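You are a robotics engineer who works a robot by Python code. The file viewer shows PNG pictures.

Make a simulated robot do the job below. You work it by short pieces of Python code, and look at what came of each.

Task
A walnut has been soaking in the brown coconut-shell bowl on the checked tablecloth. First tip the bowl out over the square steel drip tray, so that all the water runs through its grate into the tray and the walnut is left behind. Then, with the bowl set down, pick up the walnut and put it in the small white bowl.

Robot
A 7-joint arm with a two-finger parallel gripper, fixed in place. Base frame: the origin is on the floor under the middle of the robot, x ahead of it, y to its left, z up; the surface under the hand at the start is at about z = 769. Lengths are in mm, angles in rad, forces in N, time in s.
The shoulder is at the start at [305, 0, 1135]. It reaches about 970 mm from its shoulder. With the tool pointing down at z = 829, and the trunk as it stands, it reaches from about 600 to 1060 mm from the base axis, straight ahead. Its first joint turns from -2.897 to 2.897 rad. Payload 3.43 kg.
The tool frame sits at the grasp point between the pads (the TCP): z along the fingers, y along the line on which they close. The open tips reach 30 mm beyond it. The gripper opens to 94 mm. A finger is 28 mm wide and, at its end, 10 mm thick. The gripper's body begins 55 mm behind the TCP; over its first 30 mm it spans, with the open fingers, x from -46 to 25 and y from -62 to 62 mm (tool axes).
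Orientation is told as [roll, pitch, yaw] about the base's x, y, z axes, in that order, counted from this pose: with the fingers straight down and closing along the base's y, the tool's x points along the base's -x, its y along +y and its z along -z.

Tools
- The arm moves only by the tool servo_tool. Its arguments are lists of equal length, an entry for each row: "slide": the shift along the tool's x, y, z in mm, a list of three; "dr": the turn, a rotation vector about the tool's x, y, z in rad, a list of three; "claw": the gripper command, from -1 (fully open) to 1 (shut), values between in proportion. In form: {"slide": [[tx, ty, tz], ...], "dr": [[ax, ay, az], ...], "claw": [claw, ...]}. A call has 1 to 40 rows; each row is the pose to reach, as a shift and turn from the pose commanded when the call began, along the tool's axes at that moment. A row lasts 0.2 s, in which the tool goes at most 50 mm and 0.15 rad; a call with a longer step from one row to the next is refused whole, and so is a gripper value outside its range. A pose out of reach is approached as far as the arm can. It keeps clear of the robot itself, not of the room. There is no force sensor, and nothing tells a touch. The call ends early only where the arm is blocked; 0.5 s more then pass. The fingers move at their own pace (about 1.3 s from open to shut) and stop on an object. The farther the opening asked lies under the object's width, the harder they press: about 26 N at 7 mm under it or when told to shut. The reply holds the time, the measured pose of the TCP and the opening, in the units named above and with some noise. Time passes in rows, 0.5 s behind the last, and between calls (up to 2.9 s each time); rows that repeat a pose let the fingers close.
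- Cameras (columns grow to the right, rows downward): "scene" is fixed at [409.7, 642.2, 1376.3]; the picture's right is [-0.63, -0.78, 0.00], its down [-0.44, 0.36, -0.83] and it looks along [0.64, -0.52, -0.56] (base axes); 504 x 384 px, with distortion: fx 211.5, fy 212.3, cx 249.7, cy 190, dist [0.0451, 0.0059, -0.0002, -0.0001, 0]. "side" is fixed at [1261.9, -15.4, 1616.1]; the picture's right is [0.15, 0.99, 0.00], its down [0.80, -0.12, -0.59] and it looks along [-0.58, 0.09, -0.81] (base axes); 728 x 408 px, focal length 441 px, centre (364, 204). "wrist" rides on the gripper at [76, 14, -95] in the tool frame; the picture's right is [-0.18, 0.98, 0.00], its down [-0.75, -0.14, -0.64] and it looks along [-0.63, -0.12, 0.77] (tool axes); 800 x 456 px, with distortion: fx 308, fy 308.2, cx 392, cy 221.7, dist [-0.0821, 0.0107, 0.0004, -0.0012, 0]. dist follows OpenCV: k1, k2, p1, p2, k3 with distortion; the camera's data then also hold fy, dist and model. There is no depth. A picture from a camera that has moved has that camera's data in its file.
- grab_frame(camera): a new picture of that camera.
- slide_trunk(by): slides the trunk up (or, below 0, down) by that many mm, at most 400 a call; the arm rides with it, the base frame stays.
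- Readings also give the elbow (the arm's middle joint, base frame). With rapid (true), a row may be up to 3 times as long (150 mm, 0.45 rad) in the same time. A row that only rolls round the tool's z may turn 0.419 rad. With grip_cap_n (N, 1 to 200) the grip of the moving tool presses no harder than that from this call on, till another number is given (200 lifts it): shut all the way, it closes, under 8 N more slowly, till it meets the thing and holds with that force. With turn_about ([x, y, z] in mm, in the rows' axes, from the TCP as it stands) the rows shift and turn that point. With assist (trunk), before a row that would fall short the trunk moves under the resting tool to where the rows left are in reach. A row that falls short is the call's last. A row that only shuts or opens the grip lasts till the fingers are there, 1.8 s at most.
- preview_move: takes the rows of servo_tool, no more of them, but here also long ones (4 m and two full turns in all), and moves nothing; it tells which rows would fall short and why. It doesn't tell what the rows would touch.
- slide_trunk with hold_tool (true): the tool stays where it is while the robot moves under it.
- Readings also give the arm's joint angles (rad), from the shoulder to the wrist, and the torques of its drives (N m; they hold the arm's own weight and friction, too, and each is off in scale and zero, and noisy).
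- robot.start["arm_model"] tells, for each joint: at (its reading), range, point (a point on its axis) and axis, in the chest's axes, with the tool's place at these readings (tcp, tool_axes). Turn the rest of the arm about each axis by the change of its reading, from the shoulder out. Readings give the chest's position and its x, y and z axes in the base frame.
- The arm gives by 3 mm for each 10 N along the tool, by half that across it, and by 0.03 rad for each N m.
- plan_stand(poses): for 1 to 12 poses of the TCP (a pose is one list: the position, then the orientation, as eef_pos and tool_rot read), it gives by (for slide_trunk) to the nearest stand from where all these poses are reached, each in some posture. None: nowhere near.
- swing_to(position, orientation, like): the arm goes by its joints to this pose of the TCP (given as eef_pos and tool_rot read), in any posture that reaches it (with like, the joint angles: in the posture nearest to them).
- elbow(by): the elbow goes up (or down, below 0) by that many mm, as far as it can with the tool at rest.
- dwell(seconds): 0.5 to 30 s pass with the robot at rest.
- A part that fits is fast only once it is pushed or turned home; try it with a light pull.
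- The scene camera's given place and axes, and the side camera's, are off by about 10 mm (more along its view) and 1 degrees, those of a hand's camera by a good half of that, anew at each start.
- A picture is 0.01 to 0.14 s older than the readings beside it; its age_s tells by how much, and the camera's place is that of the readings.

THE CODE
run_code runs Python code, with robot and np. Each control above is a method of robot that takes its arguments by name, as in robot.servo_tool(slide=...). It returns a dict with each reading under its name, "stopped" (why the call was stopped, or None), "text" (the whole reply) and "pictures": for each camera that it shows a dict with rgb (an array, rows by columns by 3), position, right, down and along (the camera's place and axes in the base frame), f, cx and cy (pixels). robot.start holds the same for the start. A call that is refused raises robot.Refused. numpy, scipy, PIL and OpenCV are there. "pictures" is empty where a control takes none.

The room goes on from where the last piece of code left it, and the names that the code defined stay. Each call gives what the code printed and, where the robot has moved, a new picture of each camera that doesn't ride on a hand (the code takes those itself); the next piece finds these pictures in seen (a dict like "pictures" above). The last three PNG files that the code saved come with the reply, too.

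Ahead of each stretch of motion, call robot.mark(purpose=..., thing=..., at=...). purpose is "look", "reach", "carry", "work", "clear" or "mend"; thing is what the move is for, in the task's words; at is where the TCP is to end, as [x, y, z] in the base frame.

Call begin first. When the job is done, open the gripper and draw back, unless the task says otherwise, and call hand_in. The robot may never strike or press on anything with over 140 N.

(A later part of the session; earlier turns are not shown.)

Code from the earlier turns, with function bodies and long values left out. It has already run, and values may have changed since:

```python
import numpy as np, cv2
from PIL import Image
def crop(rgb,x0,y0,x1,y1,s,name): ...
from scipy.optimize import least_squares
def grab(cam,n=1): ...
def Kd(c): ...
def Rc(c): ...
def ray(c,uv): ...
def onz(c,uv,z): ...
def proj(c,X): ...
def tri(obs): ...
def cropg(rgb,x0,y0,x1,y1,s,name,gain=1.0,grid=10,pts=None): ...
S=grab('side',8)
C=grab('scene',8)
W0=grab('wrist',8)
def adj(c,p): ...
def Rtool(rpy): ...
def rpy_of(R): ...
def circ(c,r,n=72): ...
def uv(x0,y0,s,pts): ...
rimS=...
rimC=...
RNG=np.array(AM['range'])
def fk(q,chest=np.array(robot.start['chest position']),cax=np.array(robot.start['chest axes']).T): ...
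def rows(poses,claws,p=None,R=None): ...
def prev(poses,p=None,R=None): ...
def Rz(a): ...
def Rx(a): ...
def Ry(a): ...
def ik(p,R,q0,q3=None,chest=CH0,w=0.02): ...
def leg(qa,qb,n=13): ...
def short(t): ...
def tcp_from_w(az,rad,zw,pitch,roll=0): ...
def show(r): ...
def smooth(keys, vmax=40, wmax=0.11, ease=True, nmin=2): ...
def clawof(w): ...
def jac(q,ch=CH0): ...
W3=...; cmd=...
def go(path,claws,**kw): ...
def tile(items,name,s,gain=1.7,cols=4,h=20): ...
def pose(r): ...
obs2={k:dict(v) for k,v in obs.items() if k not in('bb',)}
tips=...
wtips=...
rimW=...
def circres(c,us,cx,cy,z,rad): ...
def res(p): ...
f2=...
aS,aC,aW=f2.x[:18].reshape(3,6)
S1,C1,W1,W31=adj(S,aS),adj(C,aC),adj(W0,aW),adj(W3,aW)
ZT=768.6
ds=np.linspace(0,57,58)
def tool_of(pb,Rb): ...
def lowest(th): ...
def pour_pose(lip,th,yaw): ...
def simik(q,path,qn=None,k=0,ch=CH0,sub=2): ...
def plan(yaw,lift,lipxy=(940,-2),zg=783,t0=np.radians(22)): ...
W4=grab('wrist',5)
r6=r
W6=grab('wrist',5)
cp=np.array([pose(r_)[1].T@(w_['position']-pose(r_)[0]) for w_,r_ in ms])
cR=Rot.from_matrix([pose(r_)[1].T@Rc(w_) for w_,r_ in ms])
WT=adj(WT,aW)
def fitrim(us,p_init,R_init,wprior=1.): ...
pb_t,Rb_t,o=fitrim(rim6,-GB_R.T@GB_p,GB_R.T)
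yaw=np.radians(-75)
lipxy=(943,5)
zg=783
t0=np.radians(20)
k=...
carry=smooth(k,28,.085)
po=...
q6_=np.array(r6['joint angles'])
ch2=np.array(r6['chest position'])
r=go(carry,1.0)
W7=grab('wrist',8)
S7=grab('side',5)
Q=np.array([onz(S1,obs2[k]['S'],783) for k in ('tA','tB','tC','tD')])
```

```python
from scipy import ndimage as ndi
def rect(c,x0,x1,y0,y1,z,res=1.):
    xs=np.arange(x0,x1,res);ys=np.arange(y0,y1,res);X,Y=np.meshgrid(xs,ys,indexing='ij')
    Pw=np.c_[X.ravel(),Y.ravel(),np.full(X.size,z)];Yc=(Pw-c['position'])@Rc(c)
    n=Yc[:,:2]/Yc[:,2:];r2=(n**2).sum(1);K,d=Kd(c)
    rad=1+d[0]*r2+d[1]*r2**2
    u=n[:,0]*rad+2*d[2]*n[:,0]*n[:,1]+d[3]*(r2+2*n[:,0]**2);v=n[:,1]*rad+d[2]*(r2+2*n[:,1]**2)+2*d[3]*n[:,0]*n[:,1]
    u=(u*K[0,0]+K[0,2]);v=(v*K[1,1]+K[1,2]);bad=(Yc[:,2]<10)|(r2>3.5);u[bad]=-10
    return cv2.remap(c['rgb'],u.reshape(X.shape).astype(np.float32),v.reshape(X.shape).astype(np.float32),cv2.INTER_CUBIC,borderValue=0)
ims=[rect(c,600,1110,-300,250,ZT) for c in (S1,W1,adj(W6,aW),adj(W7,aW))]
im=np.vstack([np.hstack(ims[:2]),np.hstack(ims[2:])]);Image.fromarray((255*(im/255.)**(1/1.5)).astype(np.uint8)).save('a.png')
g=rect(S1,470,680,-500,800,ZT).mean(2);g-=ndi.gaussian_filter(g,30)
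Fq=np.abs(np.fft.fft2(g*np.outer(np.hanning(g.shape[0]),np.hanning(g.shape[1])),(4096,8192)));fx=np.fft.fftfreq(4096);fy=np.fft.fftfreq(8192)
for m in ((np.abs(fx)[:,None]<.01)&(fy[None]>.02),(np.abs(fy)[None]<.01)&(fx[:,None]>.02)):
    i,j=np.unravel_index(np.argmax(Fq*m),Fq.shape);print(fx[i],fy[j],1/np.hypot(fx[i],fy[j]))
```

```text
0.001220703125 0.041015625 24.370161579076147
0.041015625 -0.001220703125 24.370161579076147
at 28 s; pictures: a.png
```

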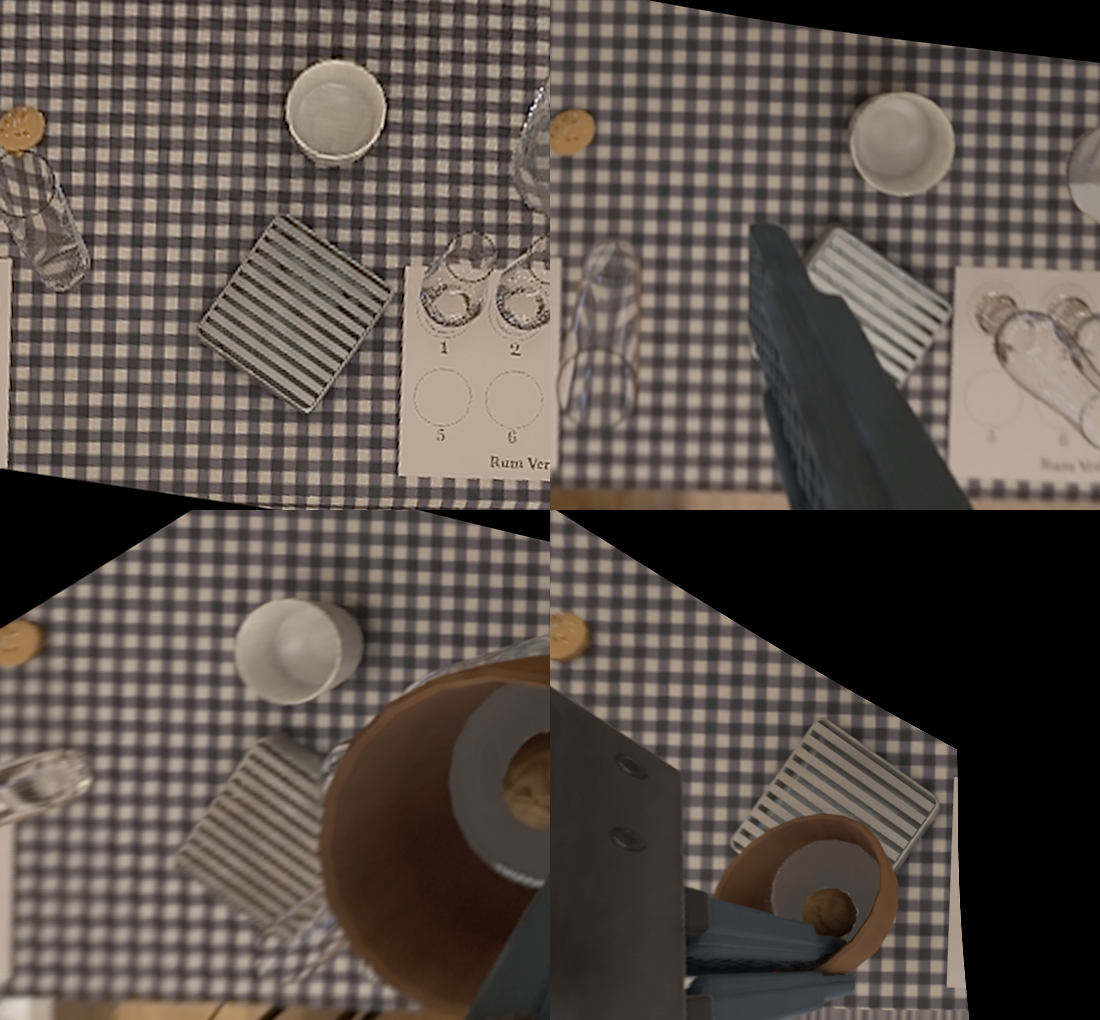

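```python
PITCH=24.37;ANG=-0.0298
def detect(c,z=ZT,lim=(470,1080,-520,800),maxd=800):
    x0,x1,y0,y1=lim;g=rect(c,x0,x1,y0,y1,z).mean(2).astype(np.float32)
    a=np.arange(-18,19);X,Y=np.meshgrid(a,a,indexing='ij');U=X*np.cos(ANG)+Y*np.sin(ANG);V=-X*np.sin(ANG)+Y*np.cos(ANG)
    su=.5+.5*np.tanh(3*np.cos(2*np.pi*U/PITCH));sv=.5+.5*np.tanh(3*np.cos(2*np.pi*V/PITCH));T=(.3*(su+sv)+.5*su*sv).astype(np.float32)
    m=cv2.matchTemplate(g,T,cv2.TM_CCOEFF_NORMED);pk=(m==ndi.maximum_filter(m,15))&(m>.9);out=[]
    for i,j in zip(*np.nonzero(pk)):
        if not(0<i<m.shape[0]-1 and 0<j<m.shape[1]-1) or g[i:i+37,j:j+37].min()<2: continue
        di=.5*(m[i-1,j]-m[i+1,j])/(m[i-1,j]-2*m[i,j]+m[i+1,j]);dj=.5*(m[i,j-1]-m[i,j+1])/(m[i,j-1]-2*m[i,j]+m[i,j+1])
        out.append([x0+i+18+di,y0+j+18+dj,z])
    out=np.array(out);return out[np.linalg.norm(out-c['position'],axis=1)<maxd]
def wcam(w,rr,WTc=None):
    WTc=WT if WTc is None else WTc
    p,R=pose(rr);d=dict(w);d['position']=p+R@WTc['position'];d['right'],d['down'],d['along']=(R@Rc(WTc)).T;return d
WN=dict(W6);WN['position']=cp.mean(0);WN['right'],WN['down'],WN['along']=cR.mean().as_matrix().T
views={'W':W0,'W3':W3,'W4':W4,'W6':W6,'W7':W7}
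cur={'S':S1,'C':C1,**{k:adj(v,aW) for k,v in views.items()}}
Rg2=Rz(ANG)[:2,:2];det={k:detect(c,maxd=(1300 if k=='S' else 900 if k=='C' else 560)) for k,c in cur.items()}
ph=np.angle(np.exp(2j*np.pi*(det['S'][:,:2]-[800,100])@Rg2/PITCH).mean(0))/2/np.pi*PITCH;ORG=np.array([800,100])+Rg2@ph
GO={}
for k,d in det.items():
    g=(d[:,:2]-ORG)@Rg2/PITCH;ij=np.round(g);e=(g-ij)*PITCH;ok=np.abs(e).max(1)<8
    print(k,len(d),ok.sum(),e[ok].mean(0).round(1),e[ok].std(0).round(1))
    sel=np.nonzero(ok)[0];sel=sel[::max(1,len(sel)//120)];GO[k]=(ij[sel],proj(cur[k],d[sel]))
```

```text
S 686 686 [0. 0.] [0.9 1.3]
C 388 388 [-0.7  1. ] [1.  0.8]
W 163 163 [-1.2 -0.9] [0.5 0.7]
W3 170 169 [-1.   0.6] [0.6 1. ]
W4 107 107 [-1.1  2.4] [0.5 1.2]
W6 219 219 [0.2 2.5] [0.7 1.1]
W7 59 59 [ 0.2 -1.1] [0.3 0.4]
at 28 s; pictures: none, as the robot has not moved
```

```python
cropg(W4['rgb'],150,80,480,320,4,'a.png',1.6,20)
vk=list(views)
def cams_of(p):
    cc={'S':adj(S,p[0:6]),'C':adj(C,p[6:12])}
    for i,k in enumerate(vk): cc[k]=adj(adj(views[k],p[18+6*i:24+6*i]),p[12:18])
    return cc
NP=18+6*len(vk)
def res3(p):
    cc=cams_of(p);hw,zt,bx,by,bz,br,ox,oy,an,px,py=p[NP:NP+11];r=[]
    R2=Rz(an)[:2,:2]
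    for k,(ij,u) in GO.items():
        X=np.c_[(ij*[px,py])@R2.T+[ox,oy],np.full(len(ij),zt)];r.append(((proj(cc[k],X)-u)/.6).ravel())
    for rr,sg,sx,y,u in tips:
        pp,R=pose(rr);r.append((proj(cc['S'],pp+R@np.array([sx*hw,sg*(rr['width']/2+y),30]))[0]-u)/1.5)
    WTc=adj(WN,p[12:18])
    for c,rr,sg,sx,u in wtips: r.append((proj(WTc,np.array([sx*hw,sg*(rr['width']/2),30]))[0]-u)/2.5)
    r+=[circres(cc['S'],rimS,bx,by,bz,br+1.8)/2,circres(cc['C'],rimC,bx,by,bz,br+1.8)/2.5,circres(cc['W3'],rimW,bx,by,bz,br)/.7]
    if 'rim4' in globals(): r.append(circres(cc['W4'],rim4,bx,by,bz,br)/.6)
    sig=np.array([6,6,12,.012,.012,.012]*2+[3.5,3.5,6,.007,.007,.007]+[.8,.8,.8,.0015,.0015,.0015]*len(vk))
    r+=[p[:NP]/sig,[(zt-769)/2,(hw-13.5)/1.]]
    return np.concatenate(r)
x0=np.r_[f2.x[:18],np.zeros(6*len(vk)),f2.x[18:24],ORG,ANG,PITCH,PITCH]
xs=np.r_[[1,1,1,.001,.001,.001]*(3+len(vk)),1,1,1,1,1,1,1,1,.001,.02,.02]
f3=least_squares(res3,x0,x_scale=xs,loss='soft_l1')
print(f3.cost,len(f3.fun));print(f3.x[:NP].reshape(-1,6).round(4));print(f3.x[NP:].round(3))
CC=cams_of(f3.x)
# grate height: stripes' agreement between views
TC=np.array([917,-5.]);ua=np.radians(55.0);U=np.array([np.cos(ua),np.sin(ua)]);V=np.array([-U[1],U[0]])
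def stripe(c,z,ur,vr):
    uu,vv=np.meshgrid(np.arange(*ur,1.),np.arange(*vr,.25));X=np.c_[TC+uu.ravel()[:,None]*U+vv.ravel()[:,None]*V,np.full(uu.size,z)]
    p=proj(c,X).astype(np.float32);g=cv2.remap(c['rgb'].mean(2).astype(np.float32),p[:,0].reshape(uu.shape),p[:,1].reshape(uu.shape),cv2.INTER_CUBIC).mean(1)
    return vv[:,0],g
for k in ('S','W','W6','W7'):
    o=[]
    for z in (778,782,786,790):
        v,g=stripe(CC[k],z,(-25,5),(10,66));g=g-g.mean();o.append(round(np.angle((g*np.hanning(len(g))*np.exp(2j*np.pi*v/14.2)).sum())/2/np.pi*14.2,2))
    print(k,o)
```

```text
303.64255176071026 2108
[[ -7.3768   6.4354 -18.4529  -0.002   -0.0004  -0.004 ]
 [ -0.5495 -11.5871  -2.6373  -0.0059   0.0017  -0.0058]
 [  4.7271  -2.9711  -5.7243   0.0032  -0.0009   0.0064]
 [ -0.1746   0.6757   1.0126  -0.0001   0.0022   0.0013]
 [  1.4293   0.3712  -0.0095   0.      -0.0002  -0.0002]
 [  0.3924   0.7545  -0.8045   0.0011  -0.0024  -0.0003]
 [ -0.1386  -1.306   -0.3887  -0.0015  -0.0015   0.001 ]
 [ -1.473    0.3239   0.0049  -0.0002   0.0016  -0.0016]]
[ 13.515 768.267 731.056 390.014 825.659  49.927 787.     93.715  -0.03   24.337  24.416]
S [np.float64(-5.6), np.float64(6.96), np.float64(5.31), np.float64(3.64)]
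W [np.float64(1.55), np.float64(2.68), np.float64(3.81), np.float64(4.94)]
W6 [np.float64(-2.45), np.float64(2.98), np.float64(-5.64), np.float64(0.11)]
W7 [np.float64(6.72), np.float64(5.81), np.float64(4.88), np.float64(3.91)]
at 28 s; pictures: a.png
```

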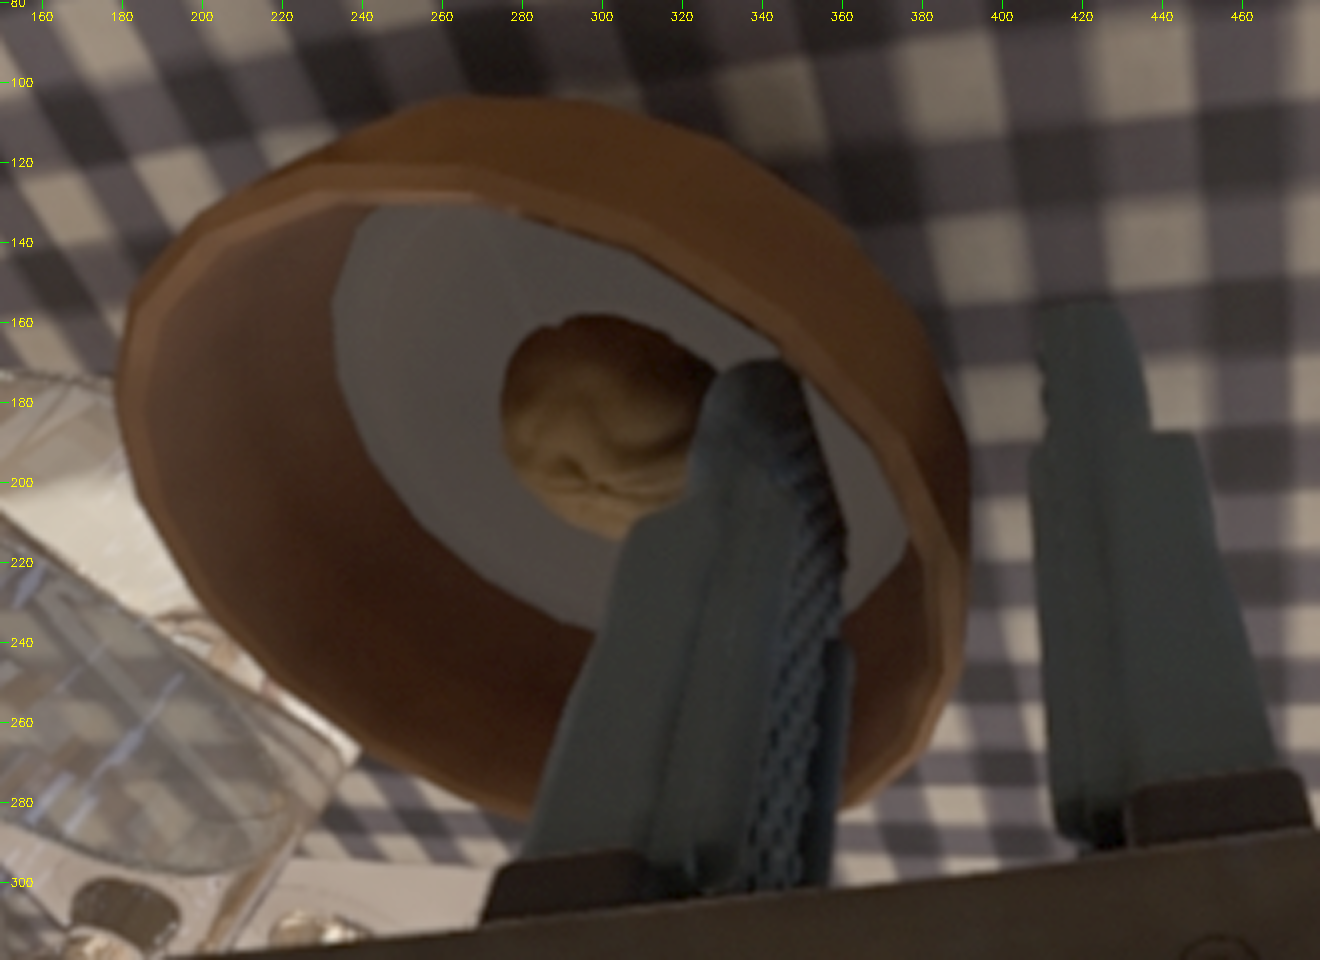

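```python
rim4=uv(150,80,4,[(130,400),(140,305),(200,238),(315,178),(465,178),(640,238),(785,335),(890,450),(945,570),(945,670),(915,745),(138,480),(207,605),(292,688),(402,762)])
f3=least_squares(res3,f3.x,x_scale=xs,loss='soft_l1');print(f3.x[:NP].reshape(-1,6).round(4));print(f3.x[NP:].round(3))
CC=cams_of(f3.x);aS,aC,aW=f3.x[:18].reshape(3,6);S1,C1=CC['S'],CC['C'];WT=adj(WN,aW);BC=f3.x[NP+2:NP+5].copy();BR=f3.x[NP+5];ZT=f3.x[NP+1]
# slot ends
pts_={'s1B':{'W7':(143,55.3),'S':(387.6,294.3),'W':(586.7,178.7)},'s2B':{'W7':(167.8,70.2),'S':(384.8,300.2),'W':(581.2,184.7)},'s3B':{'W7':(191.8,84.3),'S':(381.9,306),'W':(575.7,190.8)},
's1A':{'W7':(84.8,220),'S':(330.2,267.6),'W6':(142.8,190)},'s2A':{'W7':(106.4,228),'S':(327.2,273.2),'W6':(143.8,196)},'s3A':{'W7':(126.6,235.6),'S':(323.8,278.6),'W6':(144.8,202)}}
for k,o in pts_.items():
    X,e=tri([(CC[c],u) for c,u in o.items()]);print(k,X.round(1),e)
cropg(W7['rgb'],150,80,480,320,4,'a.png',1.5,20)
```

```text
[[ -7.4002   6.4447 -18.4546  -0.002   -0.0004  -0.004 ]
 [ -0.5481 -11.5021  -2.6618  -0.0058   0.0017  -0.0057]
 [  4.7342  -2.977   -5.7293   0.0032  -0.0009   0.0065]
 [ -0.1694   0.6716   1.007   -0.0001   0.0022   0.0013]
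 [  1.4423   0.339   -0.0219  -0.0001  -0.0002  -0.0002]
 [  0.3826   0.8094  -0.7869   0.0013  -0.0023  -0.0003]
 [ -0.1363  -1.2868  -0.3802  -0.0014  -0.0014   0.001 ]
 [ -1.4726   0.3274   0.0059  -0.0002   0.0017  -0.0016]]
[ 13.515 768.278 730.883 390.043 825.602  50.106 787.008  93.722  -0.03   24.337  24.416]
s1B [910.6  80.  785.6] [array([-0.3, -0.8]), array([-0.4,  0.2]), array([ 0.4, -0. ])]
s2B [922.   72.1 785.6] [array([ 0. , -1.2]), array([-0.4, -0. ]), array([0.2, 0.1])]
s3B [933.5  64.2 785.9] [array([ 0. , -1.2]), array([-0.4, -0. ]), array([0.1, 0.1])]
s1A [832.3 -29.  783.8] [array([-0.8, -0.7]), array([0.1, 0.5]), array([-0.8, -0. ])]
s2A [844.1 -37.  783.7] [array([-0.9, -1. ]), array([-0.1,  0.4]), array([-0.5,  0.1])]
s3A [855.7 -45.1 783.9] [array([-0.8, -0.7]), array([-0. ,  0.4]), array([-0.6,  0.1])]
at 28 s; pictures: a.png
```

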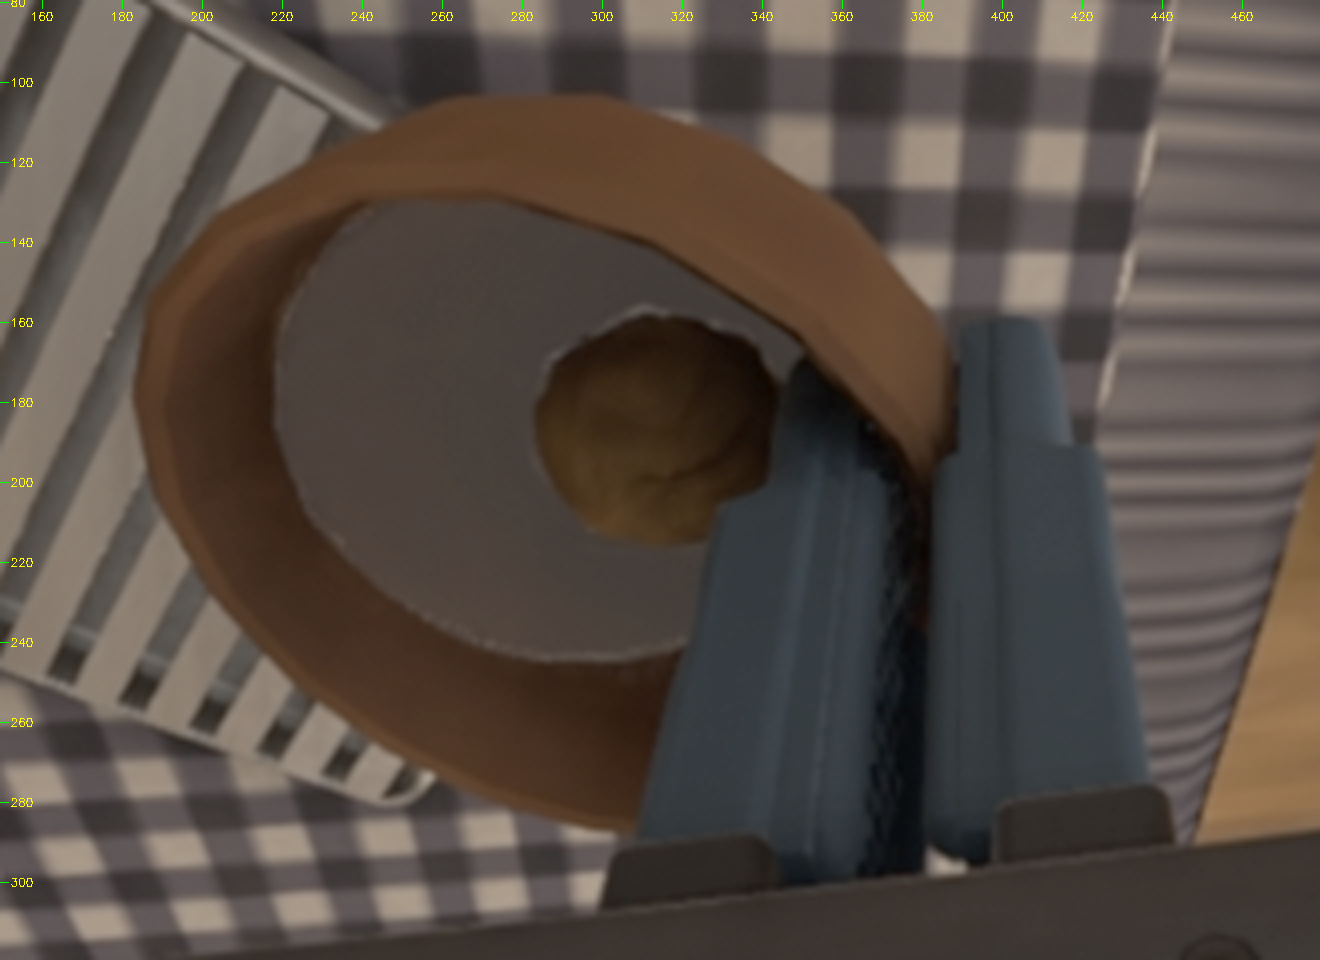

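```python
c4=CC['W4']
# bowl in the camera, then in the tool, before closing
def cam2tool(c): 
    R=Rc(c)@Rc(WT).T;return c['position']-R@WT['position'],R
p4,R4=cam2tool(c4);pb4=R4.T@(BC-p4);print('tool4',p4.round(1),'bowl in tool before closing',pb4.round(1))
rim7=uv(150,80,4,[(150,400),(158,312),(217,243),(340,178),(490,180),(662,238),(812,333),(158,482),(222,610),(305,693),(420,770),(570,818)])
for wp in (1,.3):
    pb_t,Rb_t,o=fitrim(rim7,pb4,R4.T,wp);print(wp,pb_t.round(1),o.x.round(3),o.fun.round(1),'lip',(pb_t+Rb_t@[0,-51.7,0]).round(1),'held wall',(pb_t+Rb_t@[0,50,0]).round(1))
pb_t,Rb_t,o=fitrim(rim7,pb4,R4.T,1)
GB_R=Rb_t.T;GB_p=-GB_R@pb_t;print(GB_p,rpy_of(GB_R))
Rb=cmd['R']@Rb_t;print('tilt now',np.degrees(np.arccos(Rb[2,2])),'lip',cmd['p']+cmd['R']@(pb_t+Rb_t@[0,-51.7,0]))
# inner and outer wall from the water line and the silhouette
wat4=uv(150,80,4,[(333,320),(345,255),(345,400),(375,470),(430,535),(500,592),(590,632),(870,600),(905,545)])
for z in (792,796,800):
    ff=least_squares(lambda p:circres(c4,wat4,p[0],p[1],z,p[2]),[730,384,40]);print(z,ff.x.round(1))
sil4=uv(150,80,4,[(430,100),(570,100),(720,140),(850,220),(935,335),(970,450)])
L=np.array([[np.hypot(*(onz(c4,u,BC[2]-d)-BC)[:2]) for d in ds] for u in sil4]);print([(int(ds[i]),float(L[:,i].min().round(1))) for i in range(0,58,4)])
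```

```text
tool4 [730.1 440.2 830.2] bowl in tool before closing [ -0.8 -48.8  12.3]
1 [ -2.  -48.5  15.1] [-1.224  0.274  2.86  -0.033 -0.012] [-1.6  0.8 -0.3  1.   0.  -1.   0.1 -0.7  0.6  0.1  1.1 -1.3 -0.6  0.1  1.4 -0.6 -0.2] lip [ -2.  -99.8  21.4] held wall [-2.   1.1  9.1]
0.3 [ -2.8 -50.1  17.3] [-1.953 -1.315  5.01  -0.044 -0.027] [-1.3  1.2 -0.2  0.9 -0.3 -1.1  0.7 -0.5  0.5 -0.2  0.8 -0.7 -0.3 -0.2  0.8 -0.2 -0.1] lip [  -2.7 -101.5   23. ] held wall [-2.8 -0.4 11.7]
[-1.93586722 50.00569009  9.1611211 ] [-0.1215768   0.01215874  0.00044915]
tilt now 19.332544220752734 lip [942.8194693    5.57818156 850.2959276 ]
792 [733.7 387.4  42.9]
796 [731.1 390.1  41.6]
800 [728.6 392.7  40.3]
[(0, 57.8), (4, 56.1), (8, 54.5), (12, 53.0), (16, 51.7), (20, 50.4), (24, 49.0), (28, 47.3), (32, 45.6), (36, 43.5), (40, 41.4), (44, 39.3), (48, 37.2), (52, 35.1), (56, 33.0)]
at 28 s; pictures: none, as the robot has not moved
```

```python
ZG=784.7
prof=np.array([[51.8,0],[51.6,-5],[51.2,-10],[50.4,-15],[49.3,-20],[48.1,-24],[46.9,-28],[45.3,-32],[43,-36],[40.5,-40],[37.5,-44],[34.5,-48],[31,-52],[27,-57.3]])
def pour_pose(lip,th,yaw):
    Rb=Rz(yaw)@Rx(th);return tool_of(np.array(lip)-Rb@np.array([0,-51.8,0]),Rb)
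def pour_at(deg):
    t=np.radians(deg);cl=np.interp(deg,[19,32,50,68,120],[21,9,5,3,3])
    return pour_pose([np.interp(deg,[19,35,72],[943,945,957]),np.interp(deg,[19,35,72],[5.5,5.5,8]),ZG+lowest(t)+cl],t,yaw)
print(pour_at(19.3)[0],cmd['p'])
degs=np.r_[21,24,27,29.5,31.5,np.linspace(33,71.3,32),72]
seg=[pour_at(d) for d in degs];print(len(seg),short(prev(seg)))
robot.mark(purpose='work',thing='tip the brown coconut-shell bowl out over the drip tray',at=pour_at(100)[0].round().tolist())
r=go(seg,1.0);r8=r
W8=grab('wrist',1);S8=grab('side',1)
cropg(W8['rgb'],0,0,800,456,2,'a.png',1.5,50)
```

```text
[1032.42206472   31.45467915  893.60063516] [1032.12529342   31.38232047  892.60830535]
38 OK
{'stopped': None, 't': 39.0, 'eef_pos': [977.5, 16.8, 892.0], 'tool_rot': [1.13, 0.004, -1.298], 'width': 9.2, 'joint angles': [0.993, 0.759, -1.623, 1.532, 0.11, -0.482, 2.304], 'elbow': [489.5, -208.8, 1030.0], 'chest position': [307.8, -0.5, 1323.9], 'joint torques': [0.98, 15.88, 10.52, 7.05, -0.7, 0.79, -0.09]}
err [-1.   1.   0.7] [-0.001  0.005 -0.001]
at 40 s; pictures: scene, side, a.png
```

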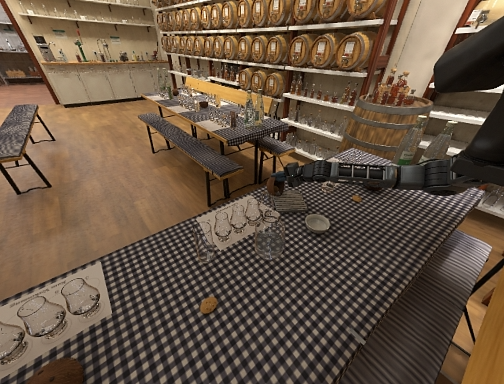

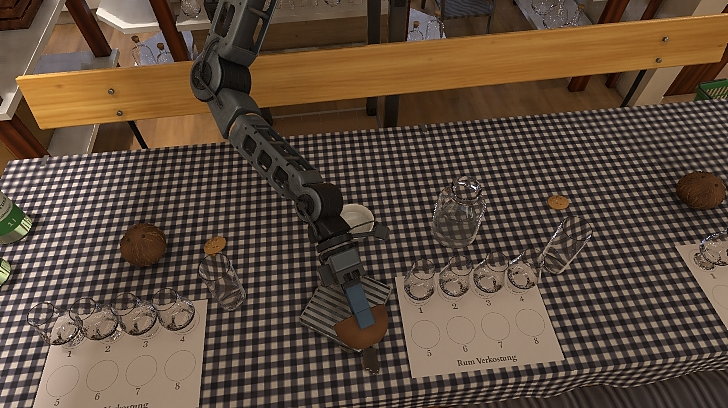

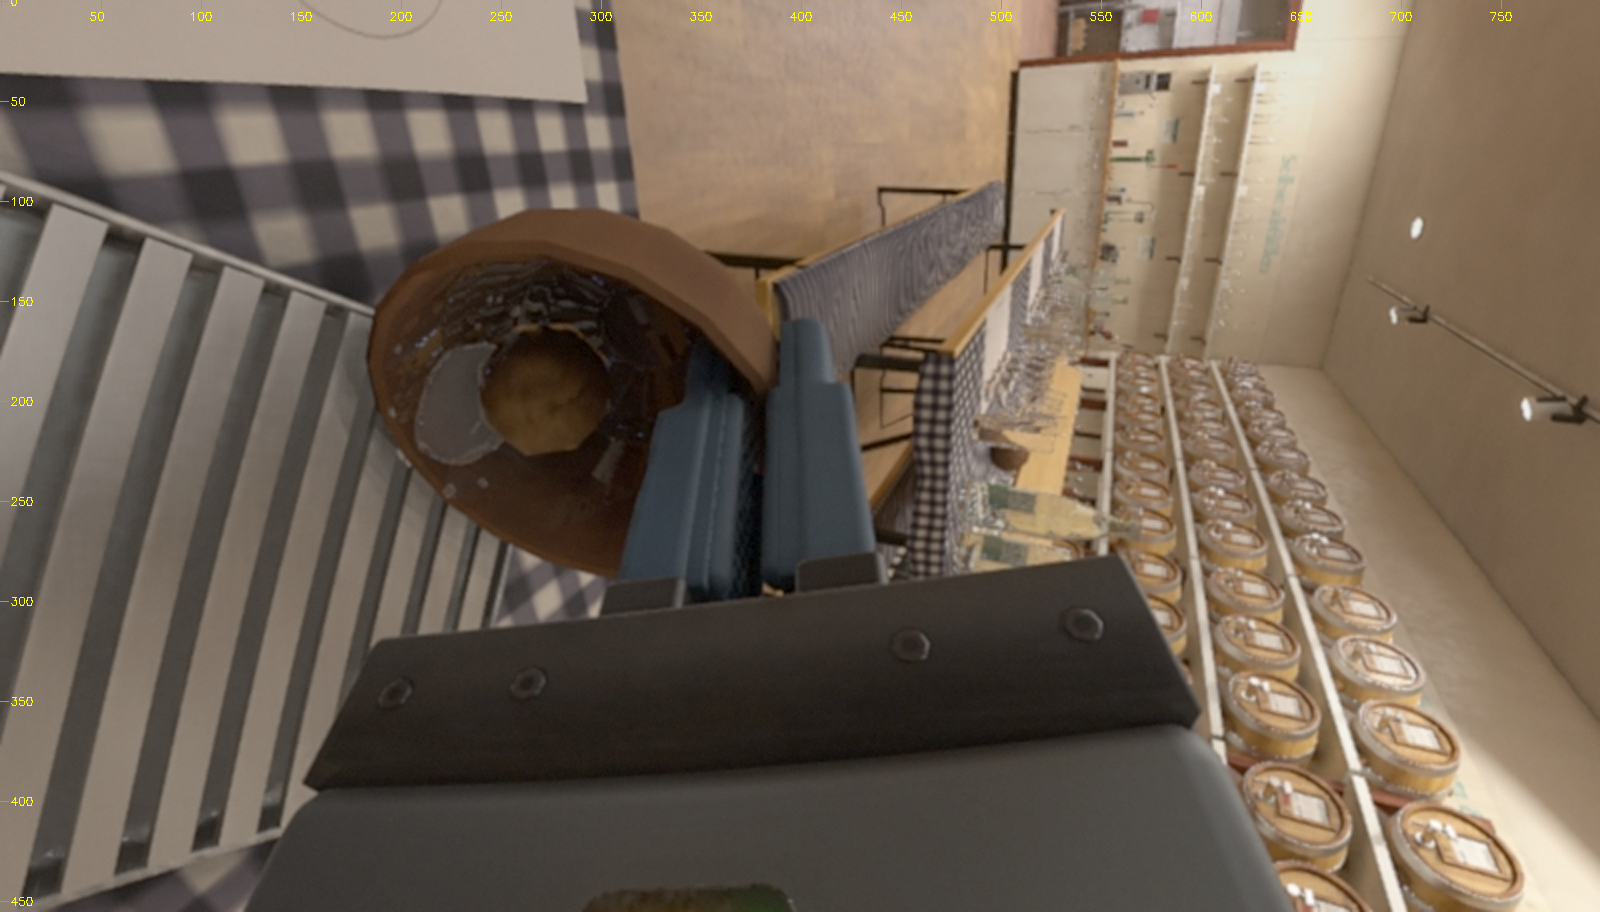

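```python
S8=grab('side',4);W8=grab('wrist',4)
cropg(S8['rgb'],290,270,420,395,9,'a.png',1.5,10)
cropg(W8['rgb'],130,90,400,310,5,'b.png',1.5,20)
print([onz(S1,u,ZT).round() for u in [(364,350),(378,348),(380,372),(365,372)]])
```

```text
[array([1010.,   17.,  768.]), array([1010.,   44.,  768.]), array([1055.,   41.,  768.]), array([1051.,   13.,  768.])]
at 41 s; pictures: a.png, b.png
```

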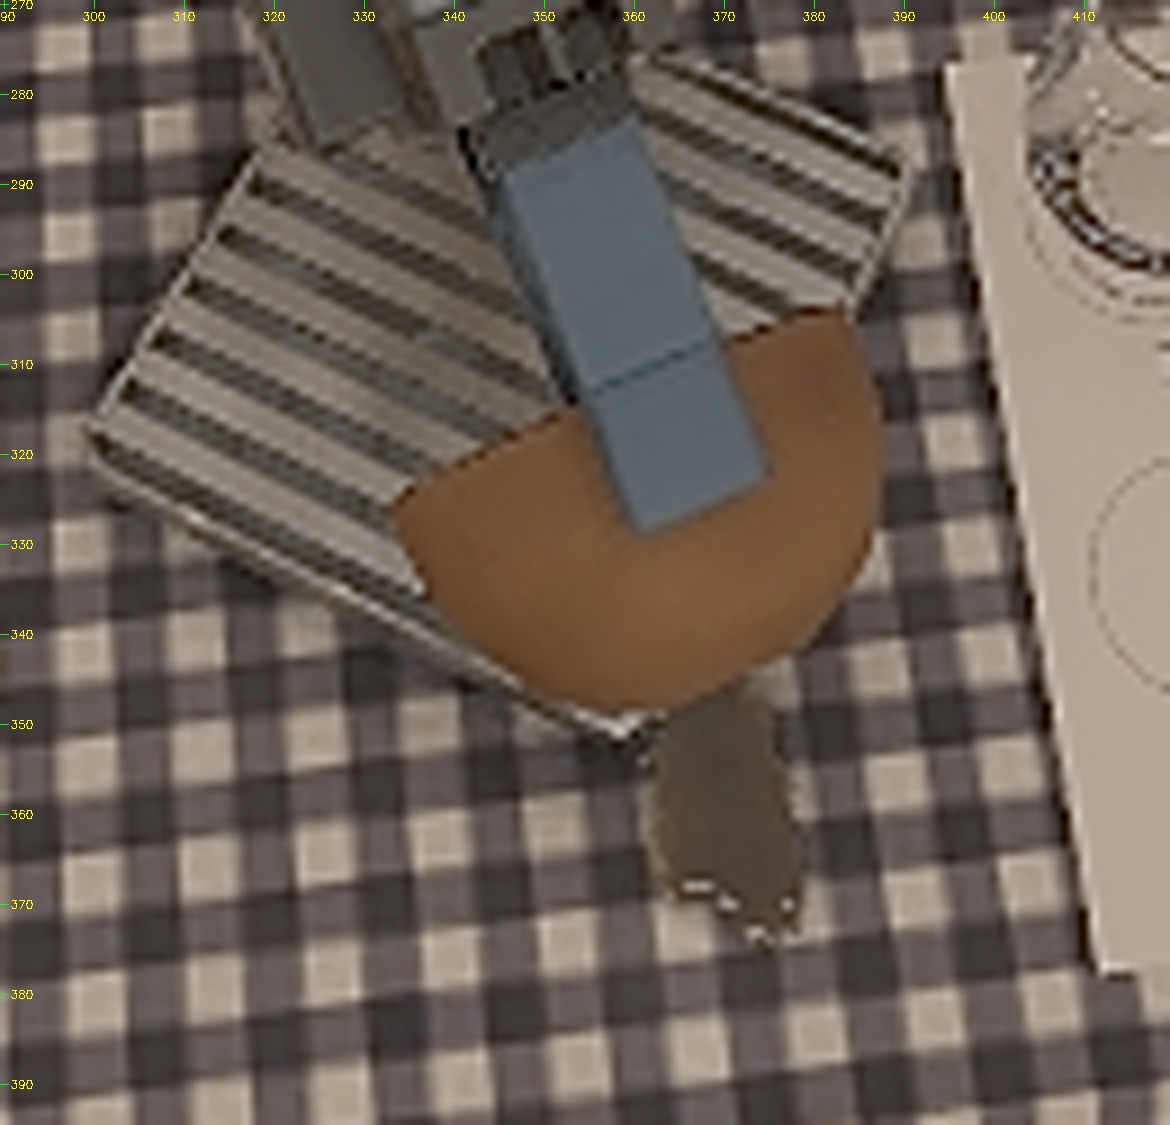

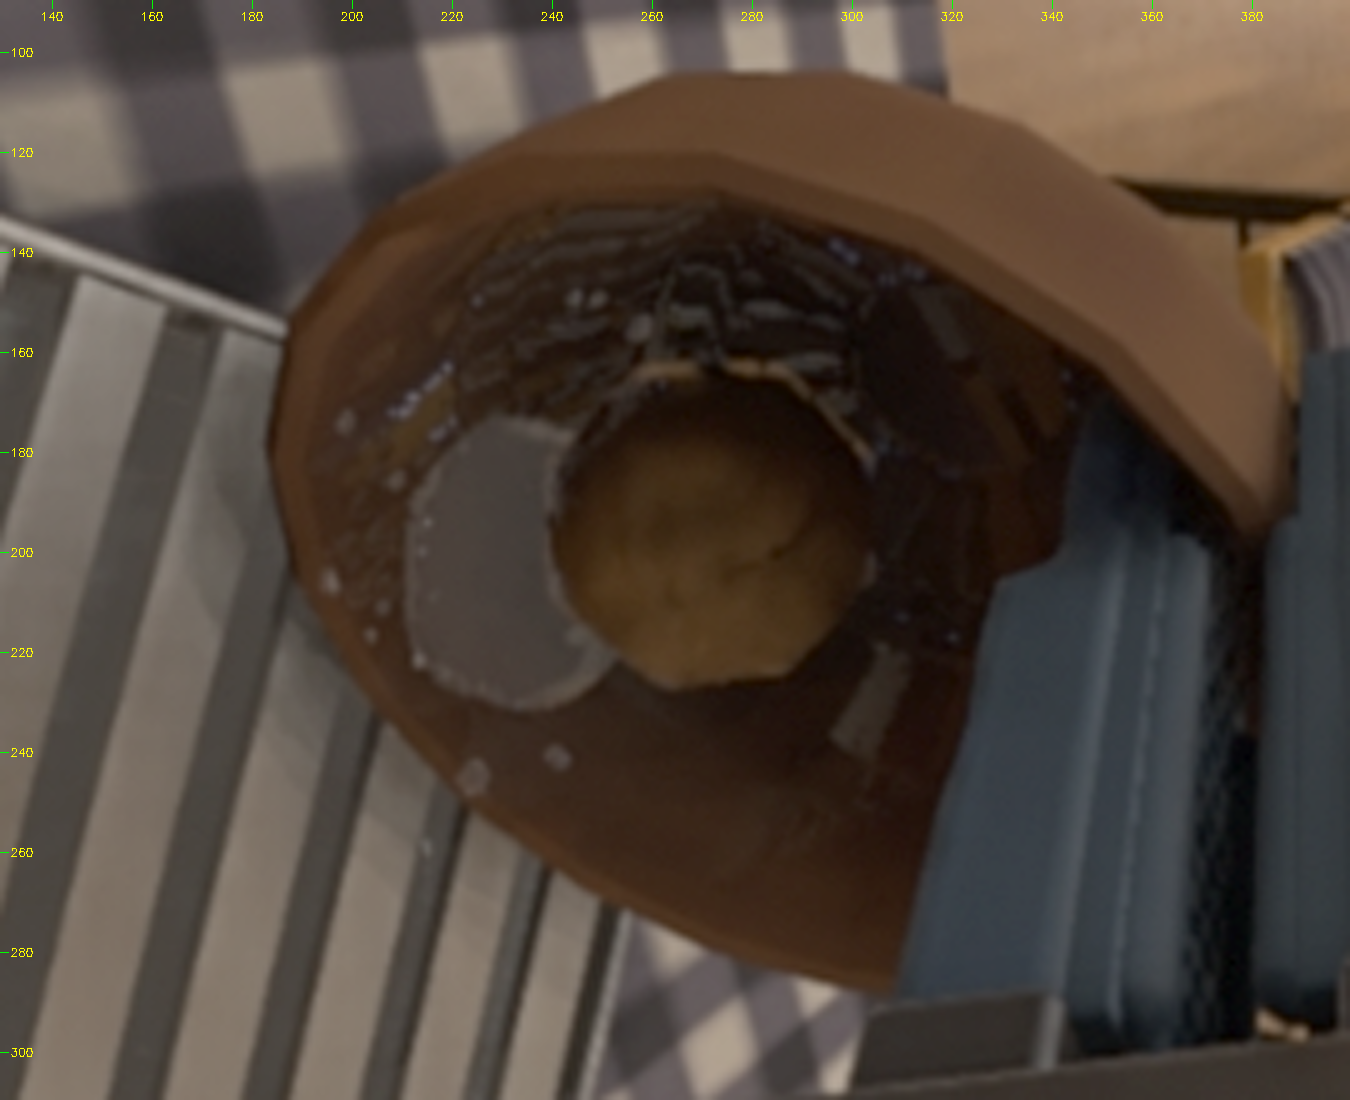

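```python
def nut_in_bowl(u):
    v=ray(WT,u)
    for d in range(150,200,6):
        X=Rb_t.T@(WT['position']+v*d-pb_t);print(d,X.round(1),'r',np.hypot(*X[:2]).round(1),'px radius 16.5:',round(308*16.5/d/(v@Rc(WT)[:,2]),1))
nut_in_bowl((272,195.5))
c8=wcam(W8,r8);p8,R8=pose(r8)
lipw=p8+R8@(pb_t+Rb_t@[0,-51.8,0]);print('lip',lipw.round(1),'tilt',np.degrees(np.arccos((R8@Rb_t)[2,2])))
print('lowest',min((p8+R8@(pb_t+Rb_t@[0,-a,b]))[2] for a,b in prof))
# slots of the grate, predicted
A_=np.array([832.3,-29]);B_=np.array([910.6,80.]);dv=np.array([11.55,-7.98])
P=[np.r_[A_+(B_-A_)*s+dv*k,ZG] for k in range(-1,10) for s in np.linspace(0,1,15)]
cropg(W8['rgb'],0,60,420,456,3,'a.png',1.5,20,pts=proj(c8,P))
```

```text
150 [-15.5  -0.6  -0.8] r 15.5 px radius 16.5: 36.5
156 [-12.9  -3.9  -5. ] r 13.4 px radius 16.5: 35.1
162 [-10.2  -7.2  -9.3] r 12.5 px radius 16.5: 33.8
168 [ -7.5 -10.5 -13.5] r 12.9 px radius 16.5: 32.6
174 [ -4.9 -13.8 -17.8] r 14.6 px radius 16.5: 31.5
180 [ -2.2 -17.  -22. ] r 17.2 px radius 16.5: 30.4
186 [  0.5 -20.3 -26.3] r 20.3 px radius 16.5: 29.5
192 [  3.1 -23.6 -30.6] r 23.8 px radius 16.5: 28.5
198 [  5.8 -26.9 -34.8] r 27.5 px radius 16.5: 27.7
lip [955.5   9.  792.5] tilt 71.70868498815987
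lowest 788.3265312771753
at 41 s; pictures: a.png
```

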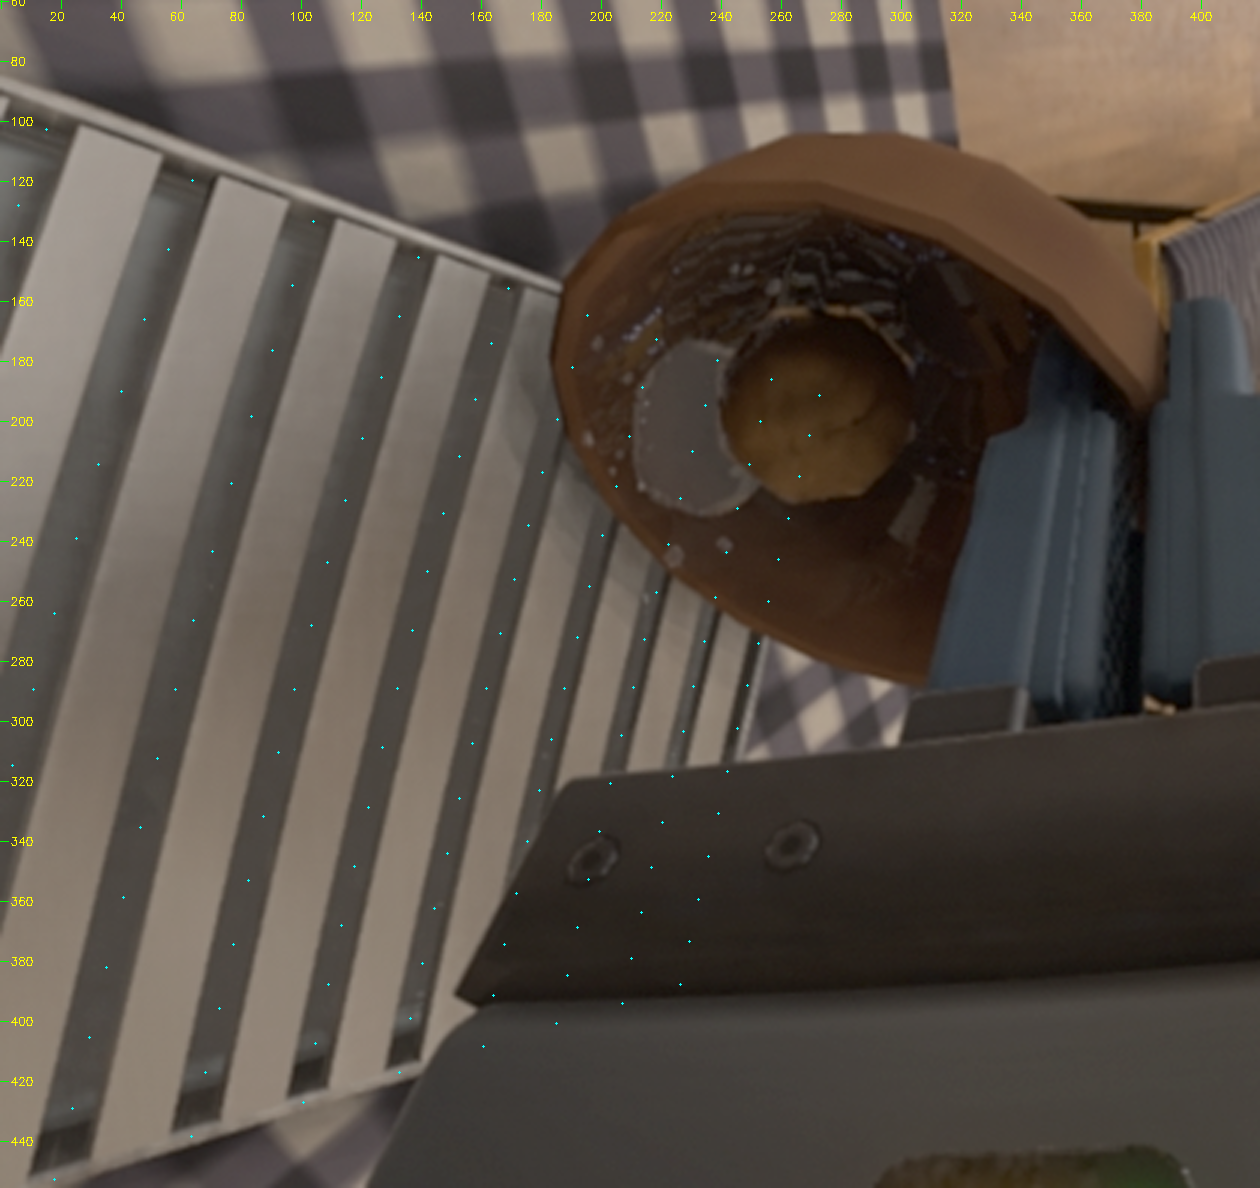

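```python
def pour_at(deg):
    t=np.radians(deg);cl=np.interp(deg,[72,82,120],[3,2.3,2.3])
    return pour_pose([np.interp(deg,[72,90],[957,955]),8,ZG+lowest(t)+cl],t,yaw)
degs=np.linspace(73,92,20)
seg=[pour_at(d) for d in degs];print(len(seg),short(prev(seg+[pour_at(d) for d in (96,100,104,108)])))
o=simik(r8['joint angles'],[pour_at(d) for d in range(76,113,4)],None,0,ch2)
for q in o: print(q.round(2),fk(q,ch2)[2][3].round(),fk(q,ch2)[2][5].round())
robot.mark(purpose='work',thing='tip the brown coconut-shell bowl out over the drip tray',at=pour_at(100)[0].round().tolist())
r=go(seg,1.0);r9=r
W9=grab('wrist',1);S9=grab('side',1)
cropg(W9['rgb'],0,60,420,456,3,'a.png',1.5,20)
cropg(S9['rgb'],290,250,420,395,7,'b.png',1.5,10)
```

```text
20 OK
[ 1.03  0.69 -1.6   1.53  0.02 -0.4   2.3 ] [ 469. -198. 1014.] [787. -38. 964.]
[ 1.08  0.62 -1.59  1.53 -0.05 -0.33  2.28] [ 450. -187.  997.] [775. -41. 950.]
[ 1.12  0.55 -1.57  1.52 -0.12 -0.24  2.26] [ 432. -173.  983.] [764. -44. 936.]
[ 1.16  0.49 -1.55  1.51 -0.18 -0.15  2.24] [ 416. -157.  969.] [754. -46. 921.]
[ 1.2   0.42 -1.52  1.5  -0.22 -0.05  2.21] [ 402. -140.  958.] [746. -49. 906.]
[ 1.22  0.36 -1.49  1.47 -0.26  0.06  2.18] [ 391. -122.  949.] [738. -51. 891.]
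[ 1.23  0.31 -1.45  1.44 -0.28  0.17  2.15] [ 383. -105.  942.] [732. -52. 875.]
[ 1.23  0.26 -1.4   1.4  -0.28  0.28  2.11] [377. -90. 938.] [726. -54. 858.]
[ 1.2   0.22 -1.33  1.36 -0.27  0.39  2.06] [375. -77. 935.] [722. -55. 842.]
[ 1.15  0.2  -1.26  1.3  -0.23  0.51  2.  ] [376. -69. 933.] [719. -56. 825.]
{'stopped': None, 't': 45.0, 'eef_pos': [942.6, 6.4, 889.2], 'tool_rot': [1.482, -0.002, -1.294], 'width': 9.2, 'joint angles': [1.206, 0.426, -1.539, 1.513, -0.208, -0.061, 2.204], 'elbow': [401.7, -141.1, 954.8], 'chest position': [305.7, -0.4, 1324.1], 'joint torques': [0.93, 10.43, 6.94, 9.33, -0.17, 0.84, 0.01]}
err [ 0.4 -0.2  0.8] [-0.002  0.002  0.003]
at 45 s; pictures: scene, side, a.png, b.png
```

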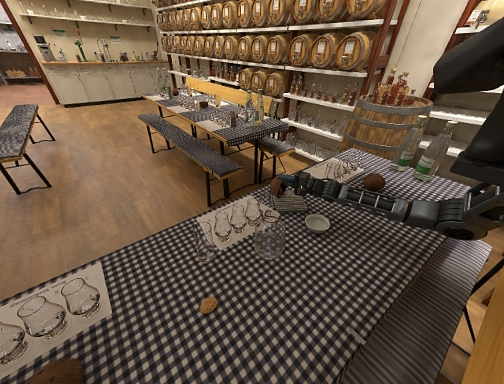

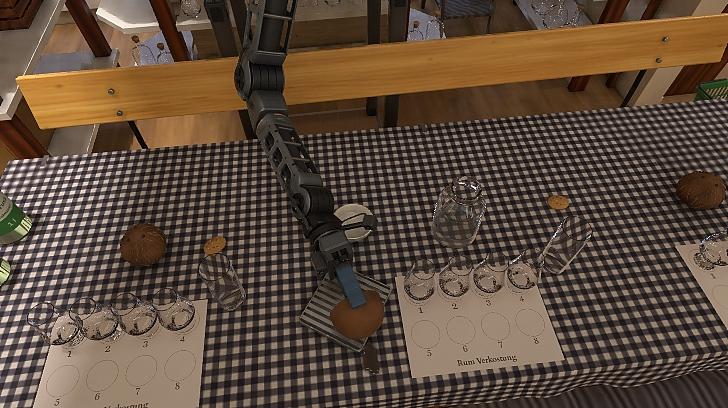

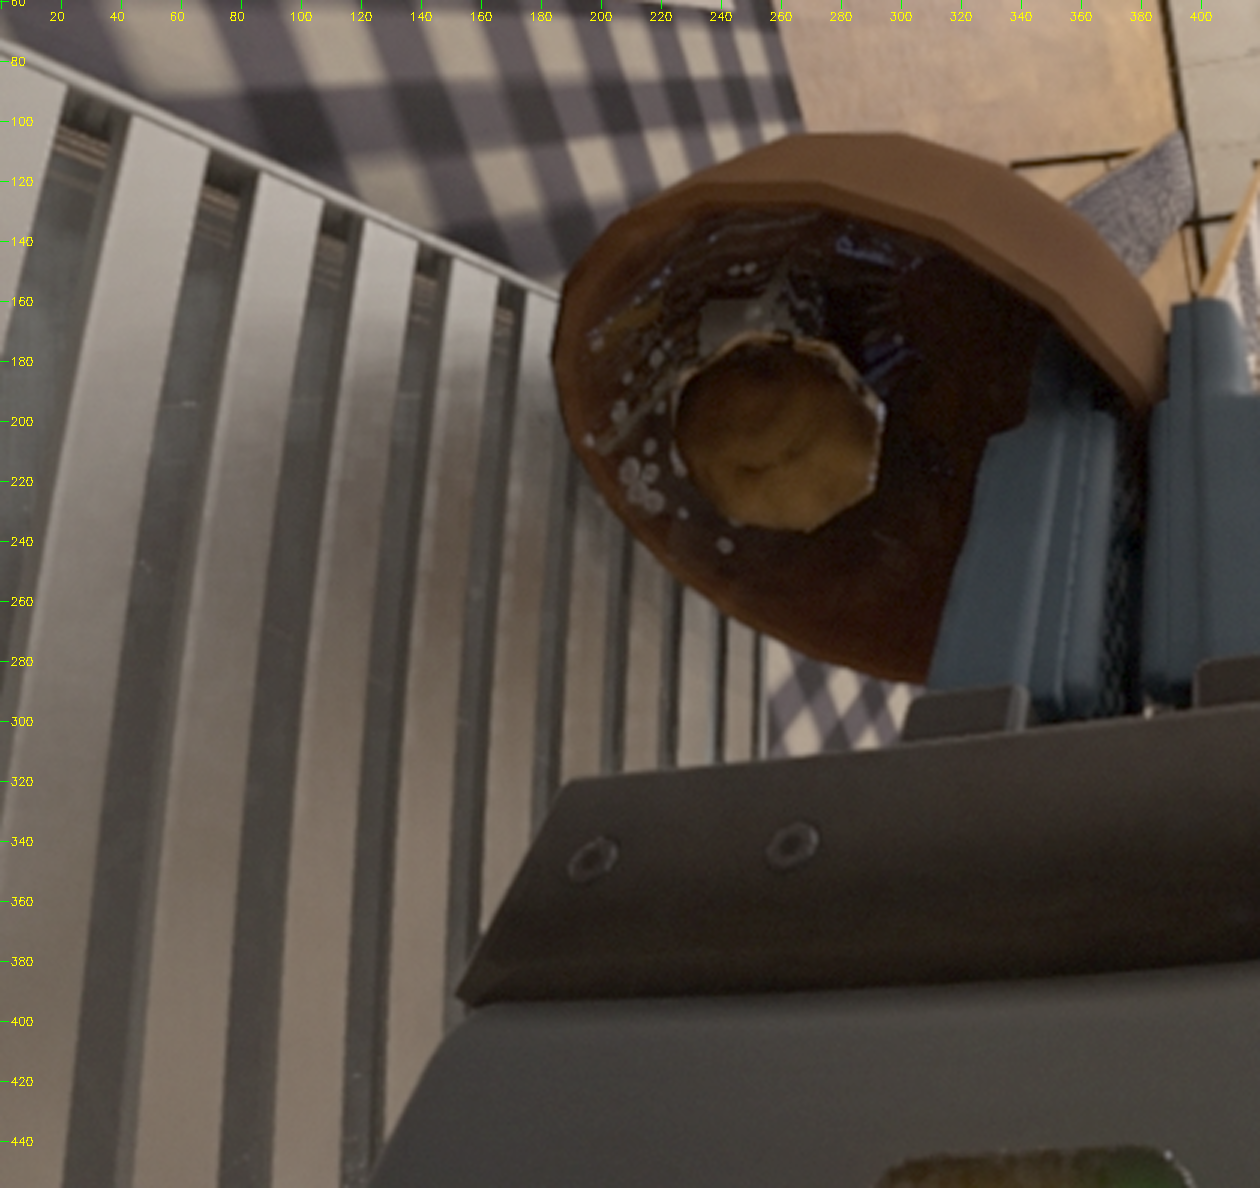

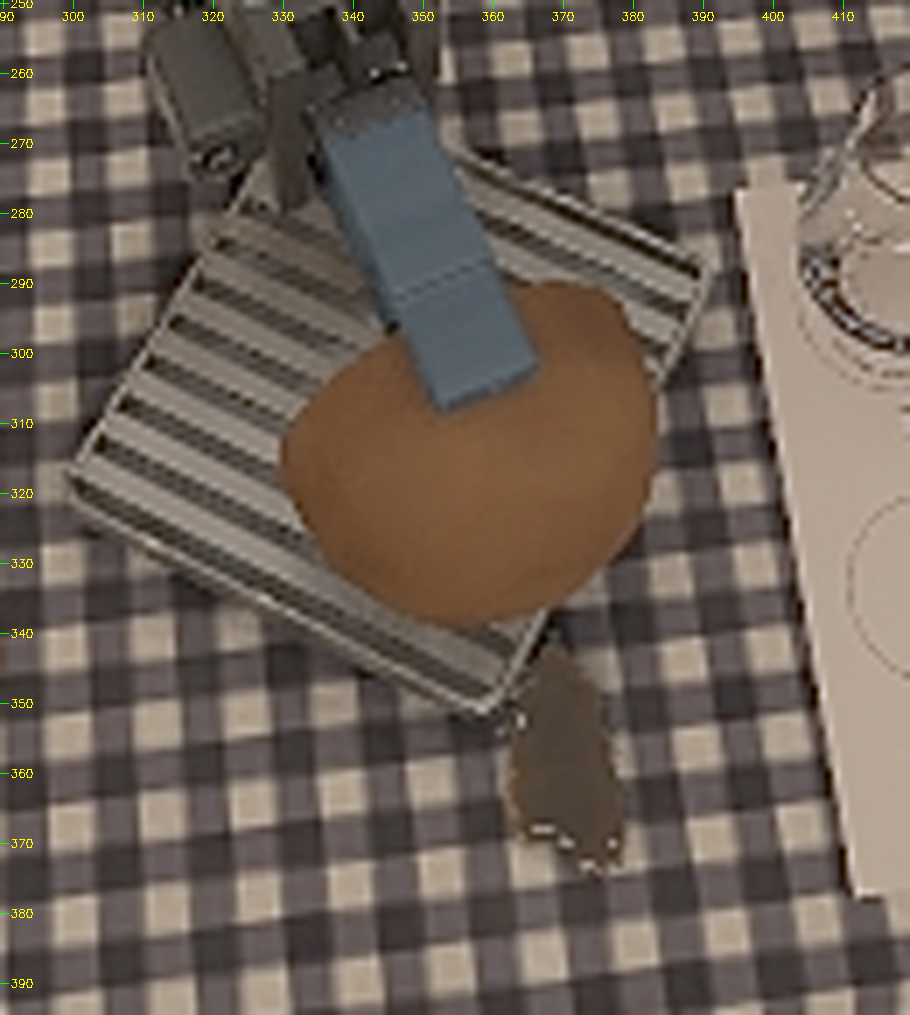

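```python
C9=grab('scene',4);S9=grab('side',4)
cropg(C9['rgb'],270,150,504,384,5,'a.png',1.8,20)
cropg(S9['rgb'],200,20,420,300,4,'b.png',1.8,20)
nut_in_bowl((259,205))
```

```text
150 [-14.3  -5.7   4.1] r 15.4 px radius 16.5: 37.0
156 [-11.6  -9.1   0.1] r 14.8 px radius 16.5: 35.6
162 [ -8.9 -12.6  -4. ] r 15.4 px radius 16.5: 34.3
168 [ -6.2 -16.1  -8.1] r 17.3 px radius 16.5: 33.1
174 [ -3.5 -19.6 -12.1] r 19.9 px radius 16.5: 31.9
180 [ -0.7 -23.1 -16.2] r 23.1 px radius 16.5: 30.9
186 [  2.  -26.6 -20.2] r 26.6 px radius 16.5: 29.9
192 [  4.7 -30.  -24.3] r 30.4 px radius 16.5: 28.9
198 [  7.4 -33.5 -28.4] r 34.3 px radius 16.5: 28.1
at 45 s; pictures: a.png, b.png
```

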